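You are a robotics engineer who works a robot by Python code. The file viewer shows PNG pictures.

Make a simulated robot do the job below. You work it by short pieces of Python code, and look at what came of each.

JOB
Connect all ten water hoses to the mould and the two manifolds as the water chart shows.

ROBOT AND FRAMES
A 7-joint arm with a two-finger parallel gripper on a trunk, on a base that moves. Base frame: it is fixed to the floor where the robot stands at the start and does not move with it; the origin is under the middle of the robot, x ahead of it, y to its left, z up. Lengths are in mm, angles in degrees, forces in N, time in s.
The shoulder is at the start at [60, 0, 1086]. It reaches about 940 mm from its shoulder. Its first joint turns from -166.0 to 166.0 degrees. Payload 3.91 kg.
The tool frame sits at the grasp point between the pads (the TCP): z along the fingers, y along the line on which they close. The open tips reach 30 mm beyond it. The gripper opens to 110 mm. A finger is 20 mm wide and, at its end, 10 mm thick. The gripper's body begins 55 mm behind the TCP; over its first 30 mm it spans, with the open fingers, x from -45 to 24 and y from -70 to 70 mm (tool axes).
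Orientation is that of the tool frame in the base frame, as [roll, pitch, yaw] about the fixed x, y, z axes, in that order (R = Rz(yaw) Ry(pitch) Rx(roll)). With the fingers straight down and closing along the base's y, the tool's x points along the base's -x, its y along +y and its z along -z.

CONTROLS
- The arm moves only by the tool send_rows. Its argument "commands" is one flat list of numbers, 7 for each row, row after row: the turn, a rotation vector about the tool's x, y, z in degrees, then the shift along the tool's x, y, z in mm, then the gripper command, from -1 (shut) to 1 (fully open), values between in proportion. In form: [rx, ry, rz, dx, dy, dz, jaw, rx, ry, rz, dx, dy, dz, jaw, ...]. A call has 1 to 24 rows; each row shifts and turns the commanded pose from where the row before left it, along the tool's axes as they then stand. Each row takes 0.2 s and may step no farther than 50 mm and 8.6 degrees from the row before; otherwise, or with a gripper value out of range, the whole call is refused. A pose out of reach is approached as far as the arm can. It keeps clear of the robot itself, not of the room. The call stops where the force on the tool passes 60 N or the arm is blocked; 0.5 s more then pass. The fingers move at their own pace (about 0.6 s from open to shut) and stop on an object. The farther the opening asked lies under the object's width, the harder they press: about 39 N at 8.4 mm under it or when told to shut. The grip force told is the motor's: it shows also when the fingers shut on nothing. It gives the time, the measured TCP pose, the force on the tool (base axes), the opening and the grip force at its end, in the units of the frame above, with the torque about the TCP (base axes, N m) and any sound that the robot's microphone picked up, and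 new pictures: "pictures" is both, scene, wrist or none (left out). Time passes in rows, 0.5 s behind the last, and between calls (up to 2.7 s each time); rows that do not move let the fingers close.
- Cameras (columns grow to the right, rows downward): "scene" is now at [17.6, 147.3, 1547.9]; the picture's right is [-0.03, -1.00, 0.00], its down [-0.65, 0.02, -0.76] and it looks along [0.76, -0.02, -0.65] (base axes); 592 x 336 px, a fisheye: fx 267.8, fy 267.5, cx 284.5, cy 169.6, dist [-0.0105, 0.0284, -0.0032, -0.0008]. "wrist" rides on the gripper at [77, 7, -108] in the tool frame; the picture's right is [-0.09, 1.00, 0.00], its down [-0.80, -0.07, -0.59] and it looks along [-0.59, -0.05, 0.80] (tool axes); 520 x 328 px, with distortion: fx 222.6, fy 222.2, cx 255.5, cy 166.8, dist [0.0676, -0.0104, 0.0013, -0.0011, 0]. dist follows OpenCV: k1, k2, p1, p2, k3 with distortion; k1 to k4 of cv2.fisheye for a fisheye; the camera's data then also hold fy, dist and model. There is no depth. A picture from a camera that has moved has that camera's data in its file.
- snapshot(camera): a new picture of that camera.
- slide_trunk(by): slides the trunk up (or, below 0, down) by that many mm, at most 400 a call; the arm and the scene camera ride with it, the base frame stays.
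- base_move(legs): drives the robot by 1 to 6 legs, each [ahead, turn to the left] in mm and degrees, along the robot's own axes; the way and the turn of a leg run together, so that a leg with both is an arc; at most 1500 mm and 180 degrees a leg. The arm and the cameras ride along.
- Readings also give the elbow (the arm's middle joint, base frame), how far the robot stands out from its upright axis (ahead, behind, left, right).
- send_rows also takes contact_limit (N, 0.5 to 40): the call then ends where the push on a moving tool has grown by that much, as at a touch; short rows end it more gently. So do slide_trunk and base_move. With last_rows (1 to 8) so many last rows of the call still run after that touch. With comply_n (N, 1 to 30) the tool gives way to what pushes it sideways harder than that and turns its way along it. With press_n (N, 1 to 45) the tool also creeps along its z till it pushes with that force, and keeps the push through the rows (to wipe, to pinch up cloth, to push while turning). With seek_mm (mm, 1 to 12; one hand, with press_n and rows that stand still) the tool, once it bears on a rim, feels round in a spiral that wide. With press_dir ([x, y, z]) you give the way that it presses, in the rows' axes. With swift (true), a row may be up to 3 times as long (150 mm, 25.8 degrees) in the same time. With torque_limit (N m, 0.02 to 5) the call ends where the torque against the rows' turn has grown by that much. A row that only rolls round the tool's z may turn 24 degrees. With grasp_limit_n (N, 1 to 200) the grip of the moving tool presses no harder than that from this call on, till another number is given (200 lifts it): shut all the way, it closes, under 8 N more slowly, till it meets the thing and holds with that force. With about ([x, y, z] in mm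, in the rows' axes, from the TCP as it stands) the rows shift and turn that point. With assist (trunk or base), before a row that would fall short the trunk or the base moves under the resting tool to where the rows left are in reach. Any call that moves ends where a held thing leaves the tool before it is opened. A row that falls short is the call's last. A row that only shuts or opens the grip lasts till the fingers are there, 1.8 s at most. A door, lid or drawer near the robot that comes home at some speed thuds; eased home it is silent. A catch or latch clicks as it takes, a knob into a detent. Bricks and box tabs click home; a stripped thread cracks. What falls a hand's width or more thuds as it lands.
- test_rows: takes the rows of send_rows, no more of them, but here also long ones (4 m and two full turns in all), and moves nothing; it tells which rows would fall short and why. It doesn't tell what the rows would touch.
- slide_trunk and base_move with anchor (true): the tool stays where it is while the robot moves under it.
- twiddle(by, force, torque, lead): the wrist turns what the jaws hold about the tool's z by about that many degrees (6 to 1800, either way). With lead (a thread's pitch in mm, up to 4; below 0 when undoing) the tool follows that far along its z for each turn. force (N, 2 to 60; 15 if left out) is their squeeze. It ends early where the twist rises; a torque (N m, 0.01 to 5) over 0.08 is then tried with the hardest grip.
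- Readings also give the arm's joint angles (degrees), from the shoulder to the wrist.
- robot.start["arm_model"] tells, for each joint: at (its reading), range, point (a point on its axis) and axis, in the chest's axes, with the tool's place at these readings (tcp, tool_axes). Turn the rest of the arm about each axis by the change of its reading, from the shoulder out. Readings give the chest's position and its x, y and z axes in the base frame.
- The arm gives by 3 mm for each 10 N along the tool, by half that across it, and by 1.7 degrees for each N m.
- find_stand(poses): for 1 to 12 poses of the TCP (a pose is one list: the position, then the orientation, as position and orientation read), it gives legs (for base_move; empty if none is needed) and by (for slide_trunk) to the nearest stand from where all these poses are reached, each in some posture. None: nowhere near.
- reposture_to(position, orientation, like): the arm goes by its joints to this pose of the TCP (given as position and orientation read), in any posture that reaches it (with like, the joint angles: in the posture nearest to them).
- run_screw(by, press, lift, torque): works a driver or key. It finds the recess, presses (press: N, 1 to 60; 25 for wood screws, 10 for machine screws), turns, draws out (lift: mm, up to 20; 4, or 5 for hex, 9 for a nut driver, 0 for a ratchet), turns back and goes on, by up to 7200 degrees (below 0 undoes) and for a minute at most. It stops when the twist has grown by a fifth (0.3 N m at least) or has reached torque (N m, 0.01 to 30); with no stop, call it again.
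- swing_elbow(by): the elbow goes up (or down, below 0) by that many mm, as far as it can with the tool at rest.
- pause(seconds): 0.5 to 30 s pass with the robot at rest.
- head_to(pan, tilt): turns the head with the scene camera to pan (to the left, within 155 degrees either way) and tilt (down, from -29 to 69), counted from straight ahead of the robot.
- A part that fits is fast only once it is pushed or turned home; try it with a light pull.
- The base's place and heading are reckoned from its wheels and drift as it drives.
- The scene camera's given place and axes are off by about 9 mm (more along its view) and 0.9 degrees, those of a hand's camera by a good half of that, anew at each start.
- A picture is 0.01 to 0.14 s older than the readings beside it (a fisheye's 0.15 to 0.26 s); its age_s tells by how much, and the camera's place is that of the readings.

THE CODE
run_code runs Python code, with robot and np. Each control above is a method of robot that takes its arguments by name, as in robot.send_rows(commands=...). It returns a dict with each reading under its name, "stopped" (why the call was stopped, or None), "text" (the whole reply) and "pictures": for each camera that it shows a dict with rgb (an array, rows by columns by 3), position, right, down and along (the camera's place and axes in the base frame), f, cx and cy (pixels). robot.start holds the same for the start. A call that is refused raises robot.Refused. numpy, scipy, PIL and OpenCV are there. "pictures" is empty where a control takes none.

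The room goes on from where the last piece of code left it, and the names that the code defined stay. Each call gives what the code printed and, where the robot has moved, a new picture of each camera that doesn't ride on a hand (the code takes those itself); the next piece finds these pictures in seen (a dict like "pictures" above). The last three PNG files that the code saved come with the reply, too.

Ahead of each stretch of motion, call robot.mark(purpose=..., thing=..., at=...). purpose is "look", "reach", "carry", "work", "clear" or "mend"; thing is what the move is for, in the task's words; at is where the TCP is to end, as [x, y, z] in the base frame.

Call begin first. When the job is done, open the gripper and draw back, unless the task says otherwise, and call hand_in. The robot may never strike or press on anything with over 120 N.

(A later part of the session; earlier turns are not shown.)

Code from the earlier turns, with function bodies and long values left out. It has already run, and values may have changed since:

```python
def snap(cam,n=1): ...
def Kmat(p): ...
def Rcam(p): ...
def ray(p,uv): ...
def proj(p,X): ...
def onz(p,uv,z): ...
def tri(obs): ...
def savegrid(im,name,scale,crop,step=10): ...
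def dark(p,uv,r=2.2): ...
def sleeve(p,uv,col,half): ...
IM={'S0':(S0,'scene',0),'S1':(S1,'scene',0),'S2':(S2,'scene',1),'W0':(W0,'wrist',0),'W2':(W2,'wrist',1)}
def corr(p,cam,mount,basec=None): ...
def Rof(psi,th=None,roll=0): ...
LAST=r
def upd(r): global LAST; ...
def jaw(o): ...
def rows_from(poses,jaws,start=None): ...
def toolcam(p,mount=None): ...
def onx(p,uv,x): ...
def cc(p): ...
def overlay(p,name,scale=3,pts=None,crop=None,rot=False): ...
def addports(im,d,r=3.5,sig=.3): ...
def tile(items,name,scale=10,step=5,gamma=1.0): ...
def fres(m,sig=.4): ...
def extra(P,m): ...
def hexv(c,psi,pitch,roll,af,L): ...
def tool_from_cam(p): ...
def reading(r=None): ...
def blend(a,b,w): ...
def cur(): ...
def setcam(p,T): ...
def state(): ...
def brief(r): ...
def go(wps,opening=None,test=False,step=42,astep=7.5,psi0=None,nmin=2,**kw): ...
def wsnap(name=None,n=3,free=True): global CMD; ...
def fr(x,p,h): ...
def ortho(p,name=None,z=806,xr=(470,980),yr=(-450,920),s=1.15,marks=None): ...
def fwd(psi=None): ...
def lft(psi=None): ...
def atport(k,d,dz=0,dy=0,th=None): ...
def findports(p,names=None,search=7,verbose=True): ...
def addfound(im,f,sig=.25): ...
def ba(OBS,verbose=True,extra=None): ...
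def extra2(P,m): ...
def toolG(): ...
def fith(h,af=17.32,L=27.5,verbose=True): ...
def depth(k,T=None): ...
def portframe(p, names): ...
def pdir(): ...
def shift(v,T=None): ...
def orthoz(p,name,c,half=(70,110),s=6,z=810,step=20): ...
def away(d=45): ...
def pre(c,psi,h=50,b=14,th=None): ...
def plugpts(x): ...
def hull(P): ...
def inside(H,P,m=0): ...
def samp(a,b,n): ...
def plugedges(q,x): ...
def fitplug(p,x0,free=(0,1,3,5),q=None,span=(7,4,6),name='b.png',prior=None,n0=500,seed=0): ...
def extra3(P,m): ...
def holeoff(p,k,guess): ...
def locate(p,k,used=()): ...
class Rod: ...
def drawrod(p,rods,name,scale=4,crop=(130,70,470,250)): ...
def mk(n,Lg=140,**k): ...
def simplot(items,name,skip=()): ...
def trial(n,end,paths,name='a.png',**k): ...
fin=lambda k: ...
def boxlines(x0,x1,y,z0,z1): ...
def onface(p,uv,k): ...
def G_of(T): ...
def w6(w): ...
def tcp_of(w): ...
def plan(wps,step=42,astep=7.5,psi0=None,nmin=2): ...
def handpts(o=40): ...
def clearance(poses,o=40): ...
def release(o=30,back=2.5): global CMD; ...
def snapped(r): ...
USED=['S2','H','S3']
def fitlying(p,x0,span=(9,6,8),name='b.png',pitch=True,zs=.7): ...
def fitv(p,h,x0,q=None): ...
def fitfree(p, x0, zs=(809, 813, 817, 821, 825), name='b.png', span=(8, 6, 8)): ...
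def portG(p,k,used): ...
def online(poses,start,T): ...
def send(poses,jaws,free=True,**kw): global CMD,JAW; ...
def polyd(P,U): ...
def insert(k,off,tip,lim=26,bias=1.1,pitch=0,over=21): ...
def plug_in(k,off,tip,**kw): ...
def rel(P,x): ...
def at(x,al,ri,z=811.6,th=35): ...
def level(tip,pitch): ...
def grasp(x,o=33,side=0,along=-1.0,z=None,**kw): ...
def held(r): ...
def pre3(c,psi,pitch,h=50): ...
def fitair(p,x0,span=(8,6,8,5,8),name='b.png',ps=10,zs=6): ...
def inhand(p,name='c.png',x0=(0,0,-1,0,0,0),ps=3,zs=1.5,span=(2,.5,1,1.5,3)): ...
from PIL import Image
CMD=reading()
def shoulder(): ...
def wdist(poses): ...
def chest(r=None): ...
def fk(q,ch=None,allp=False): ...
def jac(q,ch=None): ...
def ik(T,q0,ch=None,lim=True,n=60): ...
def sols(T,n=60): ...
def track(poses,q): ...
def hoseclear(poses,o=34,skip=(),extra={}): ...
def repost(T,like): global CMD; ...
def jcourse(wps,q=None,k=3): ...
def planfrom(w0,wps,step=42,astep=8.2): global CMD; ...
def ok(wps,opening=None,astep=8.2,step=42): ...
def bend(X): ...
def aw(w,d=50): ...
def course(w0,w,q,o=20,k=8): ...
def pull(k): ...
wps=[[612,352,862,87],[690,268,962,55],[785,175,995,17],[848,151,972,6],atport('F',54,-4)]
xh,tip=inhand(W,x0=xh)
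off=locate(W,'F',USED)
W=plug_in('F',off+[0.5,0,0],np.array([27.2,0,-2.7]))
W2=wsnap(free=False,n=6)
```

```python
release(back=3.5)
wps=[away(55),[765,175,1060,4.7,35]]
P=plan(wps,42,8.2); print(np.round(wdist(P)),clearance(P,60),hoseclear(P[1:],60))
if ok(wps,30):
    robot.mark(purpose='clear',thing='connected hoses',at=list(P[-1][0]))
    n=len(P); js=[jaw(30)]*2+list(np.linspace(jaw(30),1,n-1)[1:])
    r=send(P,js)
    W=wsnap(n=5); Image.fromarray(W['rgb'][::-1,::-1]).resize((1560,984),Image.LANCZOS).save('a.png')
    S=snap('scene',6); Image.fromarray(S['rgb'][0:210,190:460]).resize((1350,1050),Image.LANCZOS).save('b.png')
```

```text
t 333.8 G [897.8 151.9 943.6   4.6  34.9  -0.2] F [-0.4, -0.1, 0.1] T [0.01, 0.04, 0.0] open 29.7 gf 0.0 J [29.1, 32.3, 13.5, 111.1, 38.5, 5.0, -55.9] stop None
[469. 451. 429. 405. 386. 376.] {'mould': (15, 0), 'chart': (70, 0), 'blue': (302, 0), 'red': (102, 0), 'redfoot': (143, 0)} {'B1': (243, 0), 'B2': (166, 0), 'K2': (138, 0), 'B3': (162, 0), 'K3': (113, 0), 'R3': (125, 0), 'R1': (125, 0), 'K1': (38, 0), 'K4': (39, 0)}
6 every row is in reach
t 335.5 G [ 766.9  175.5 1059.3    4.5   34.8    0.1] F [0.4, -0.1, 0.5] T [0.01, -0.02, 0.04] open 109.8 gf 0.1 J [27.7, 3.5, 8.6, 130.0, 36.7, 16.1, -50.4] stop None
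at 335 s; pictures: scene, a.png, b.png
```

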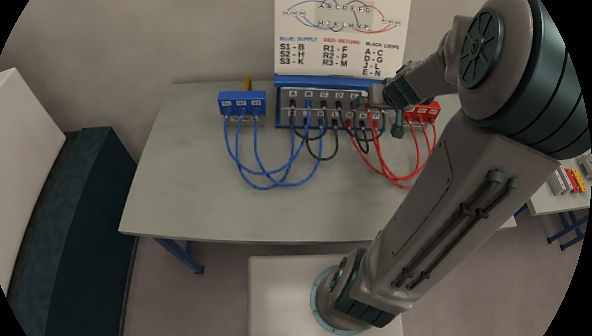

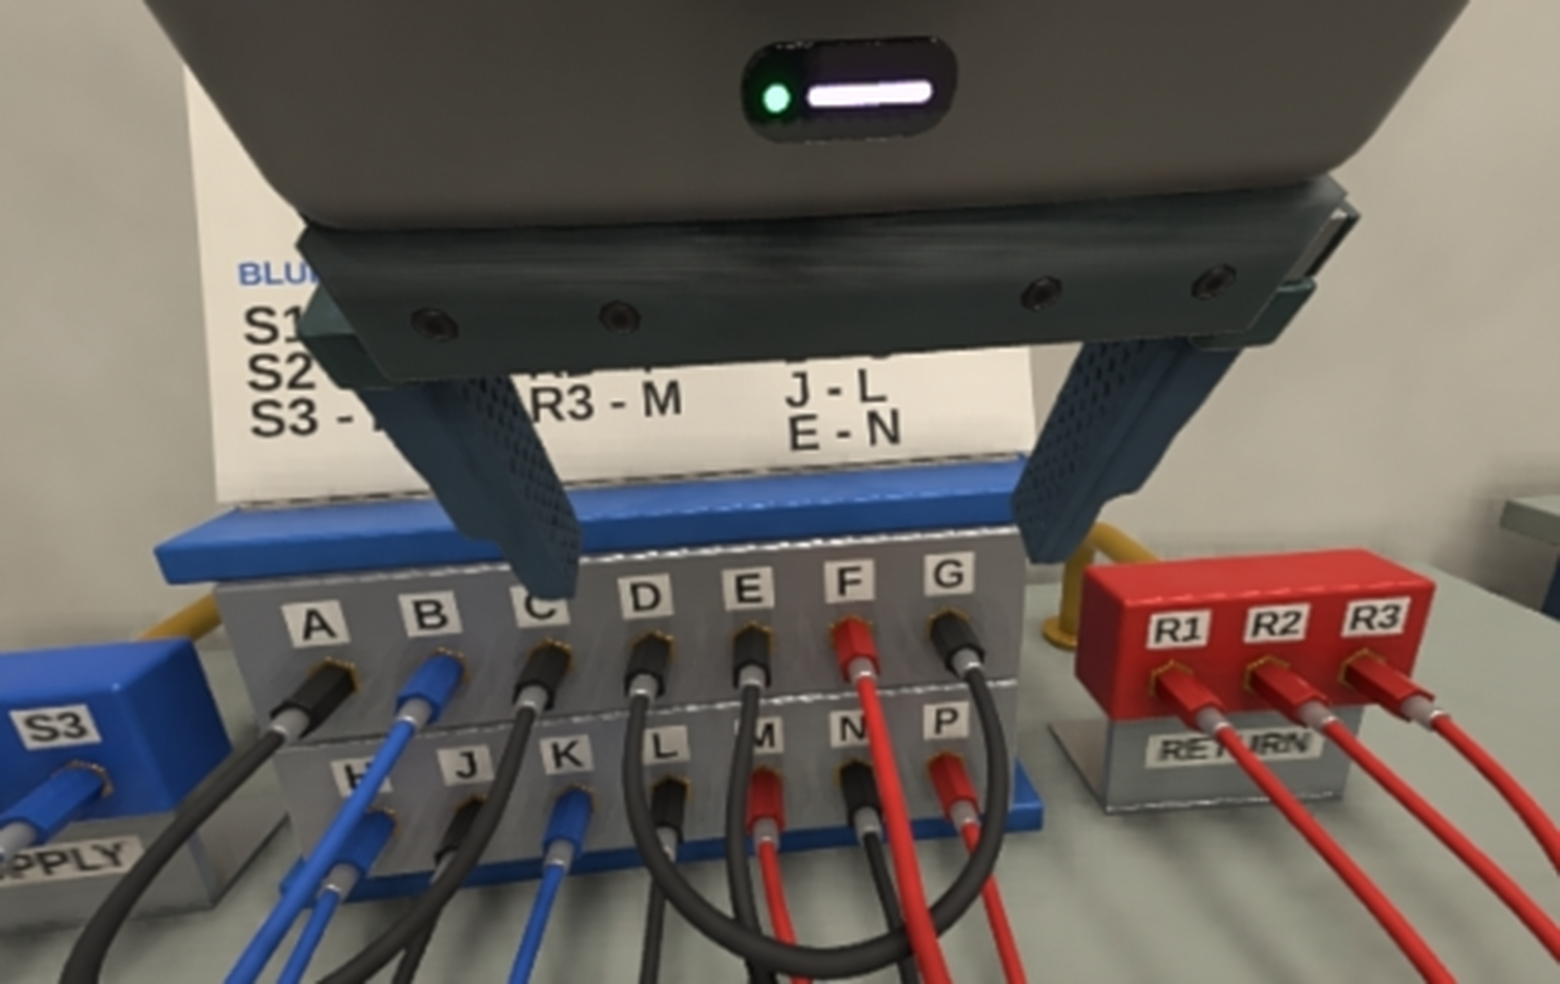

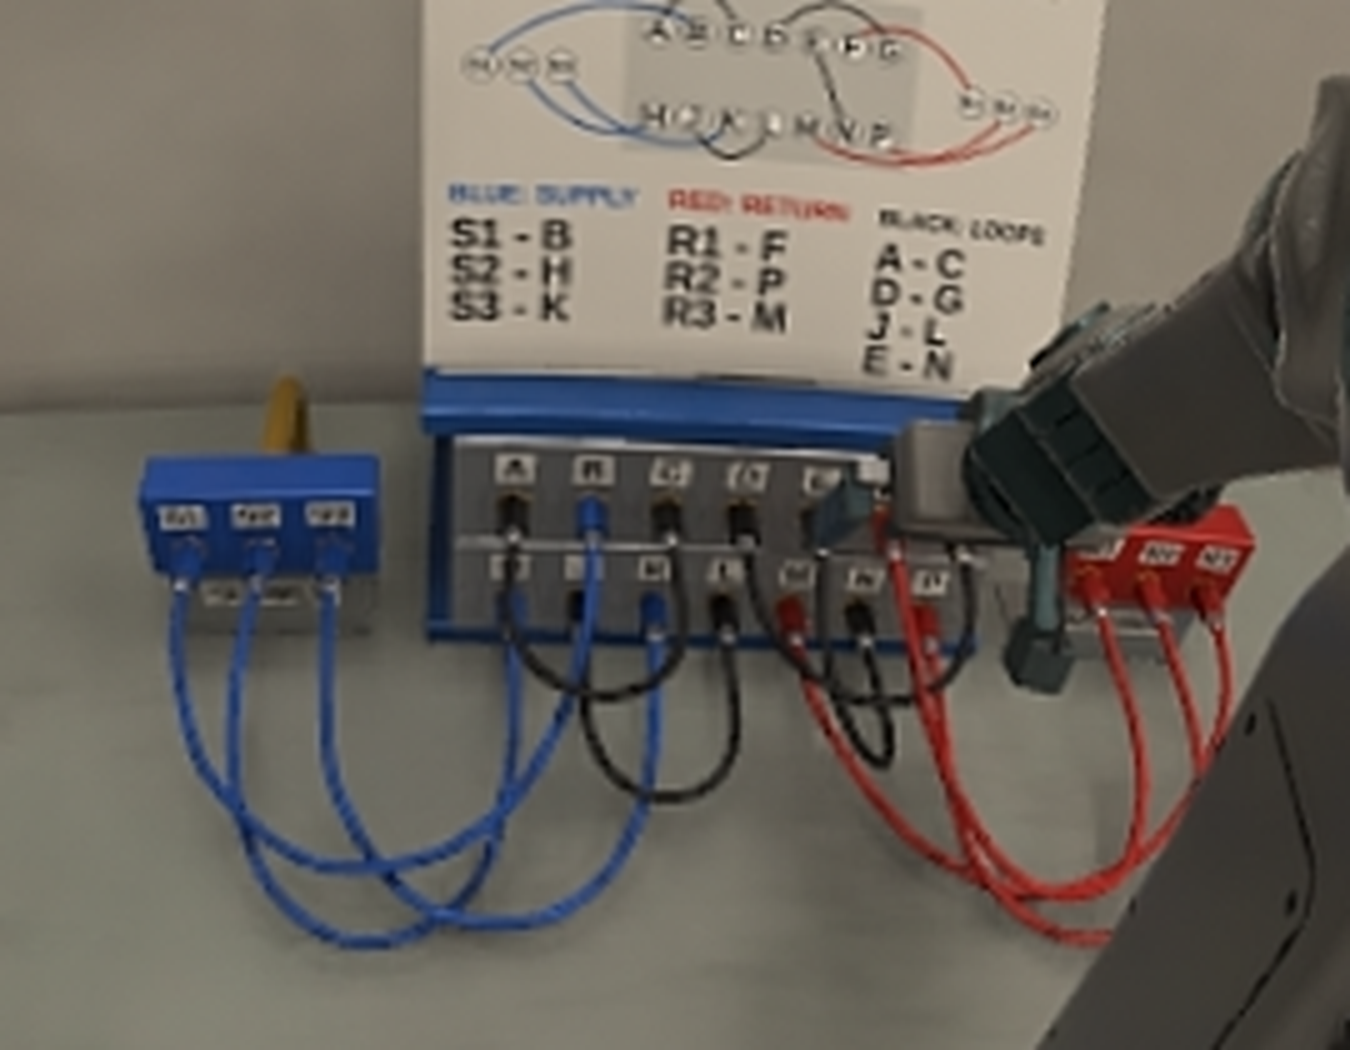

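Request:
hand_in()

```text
Handed in.
```

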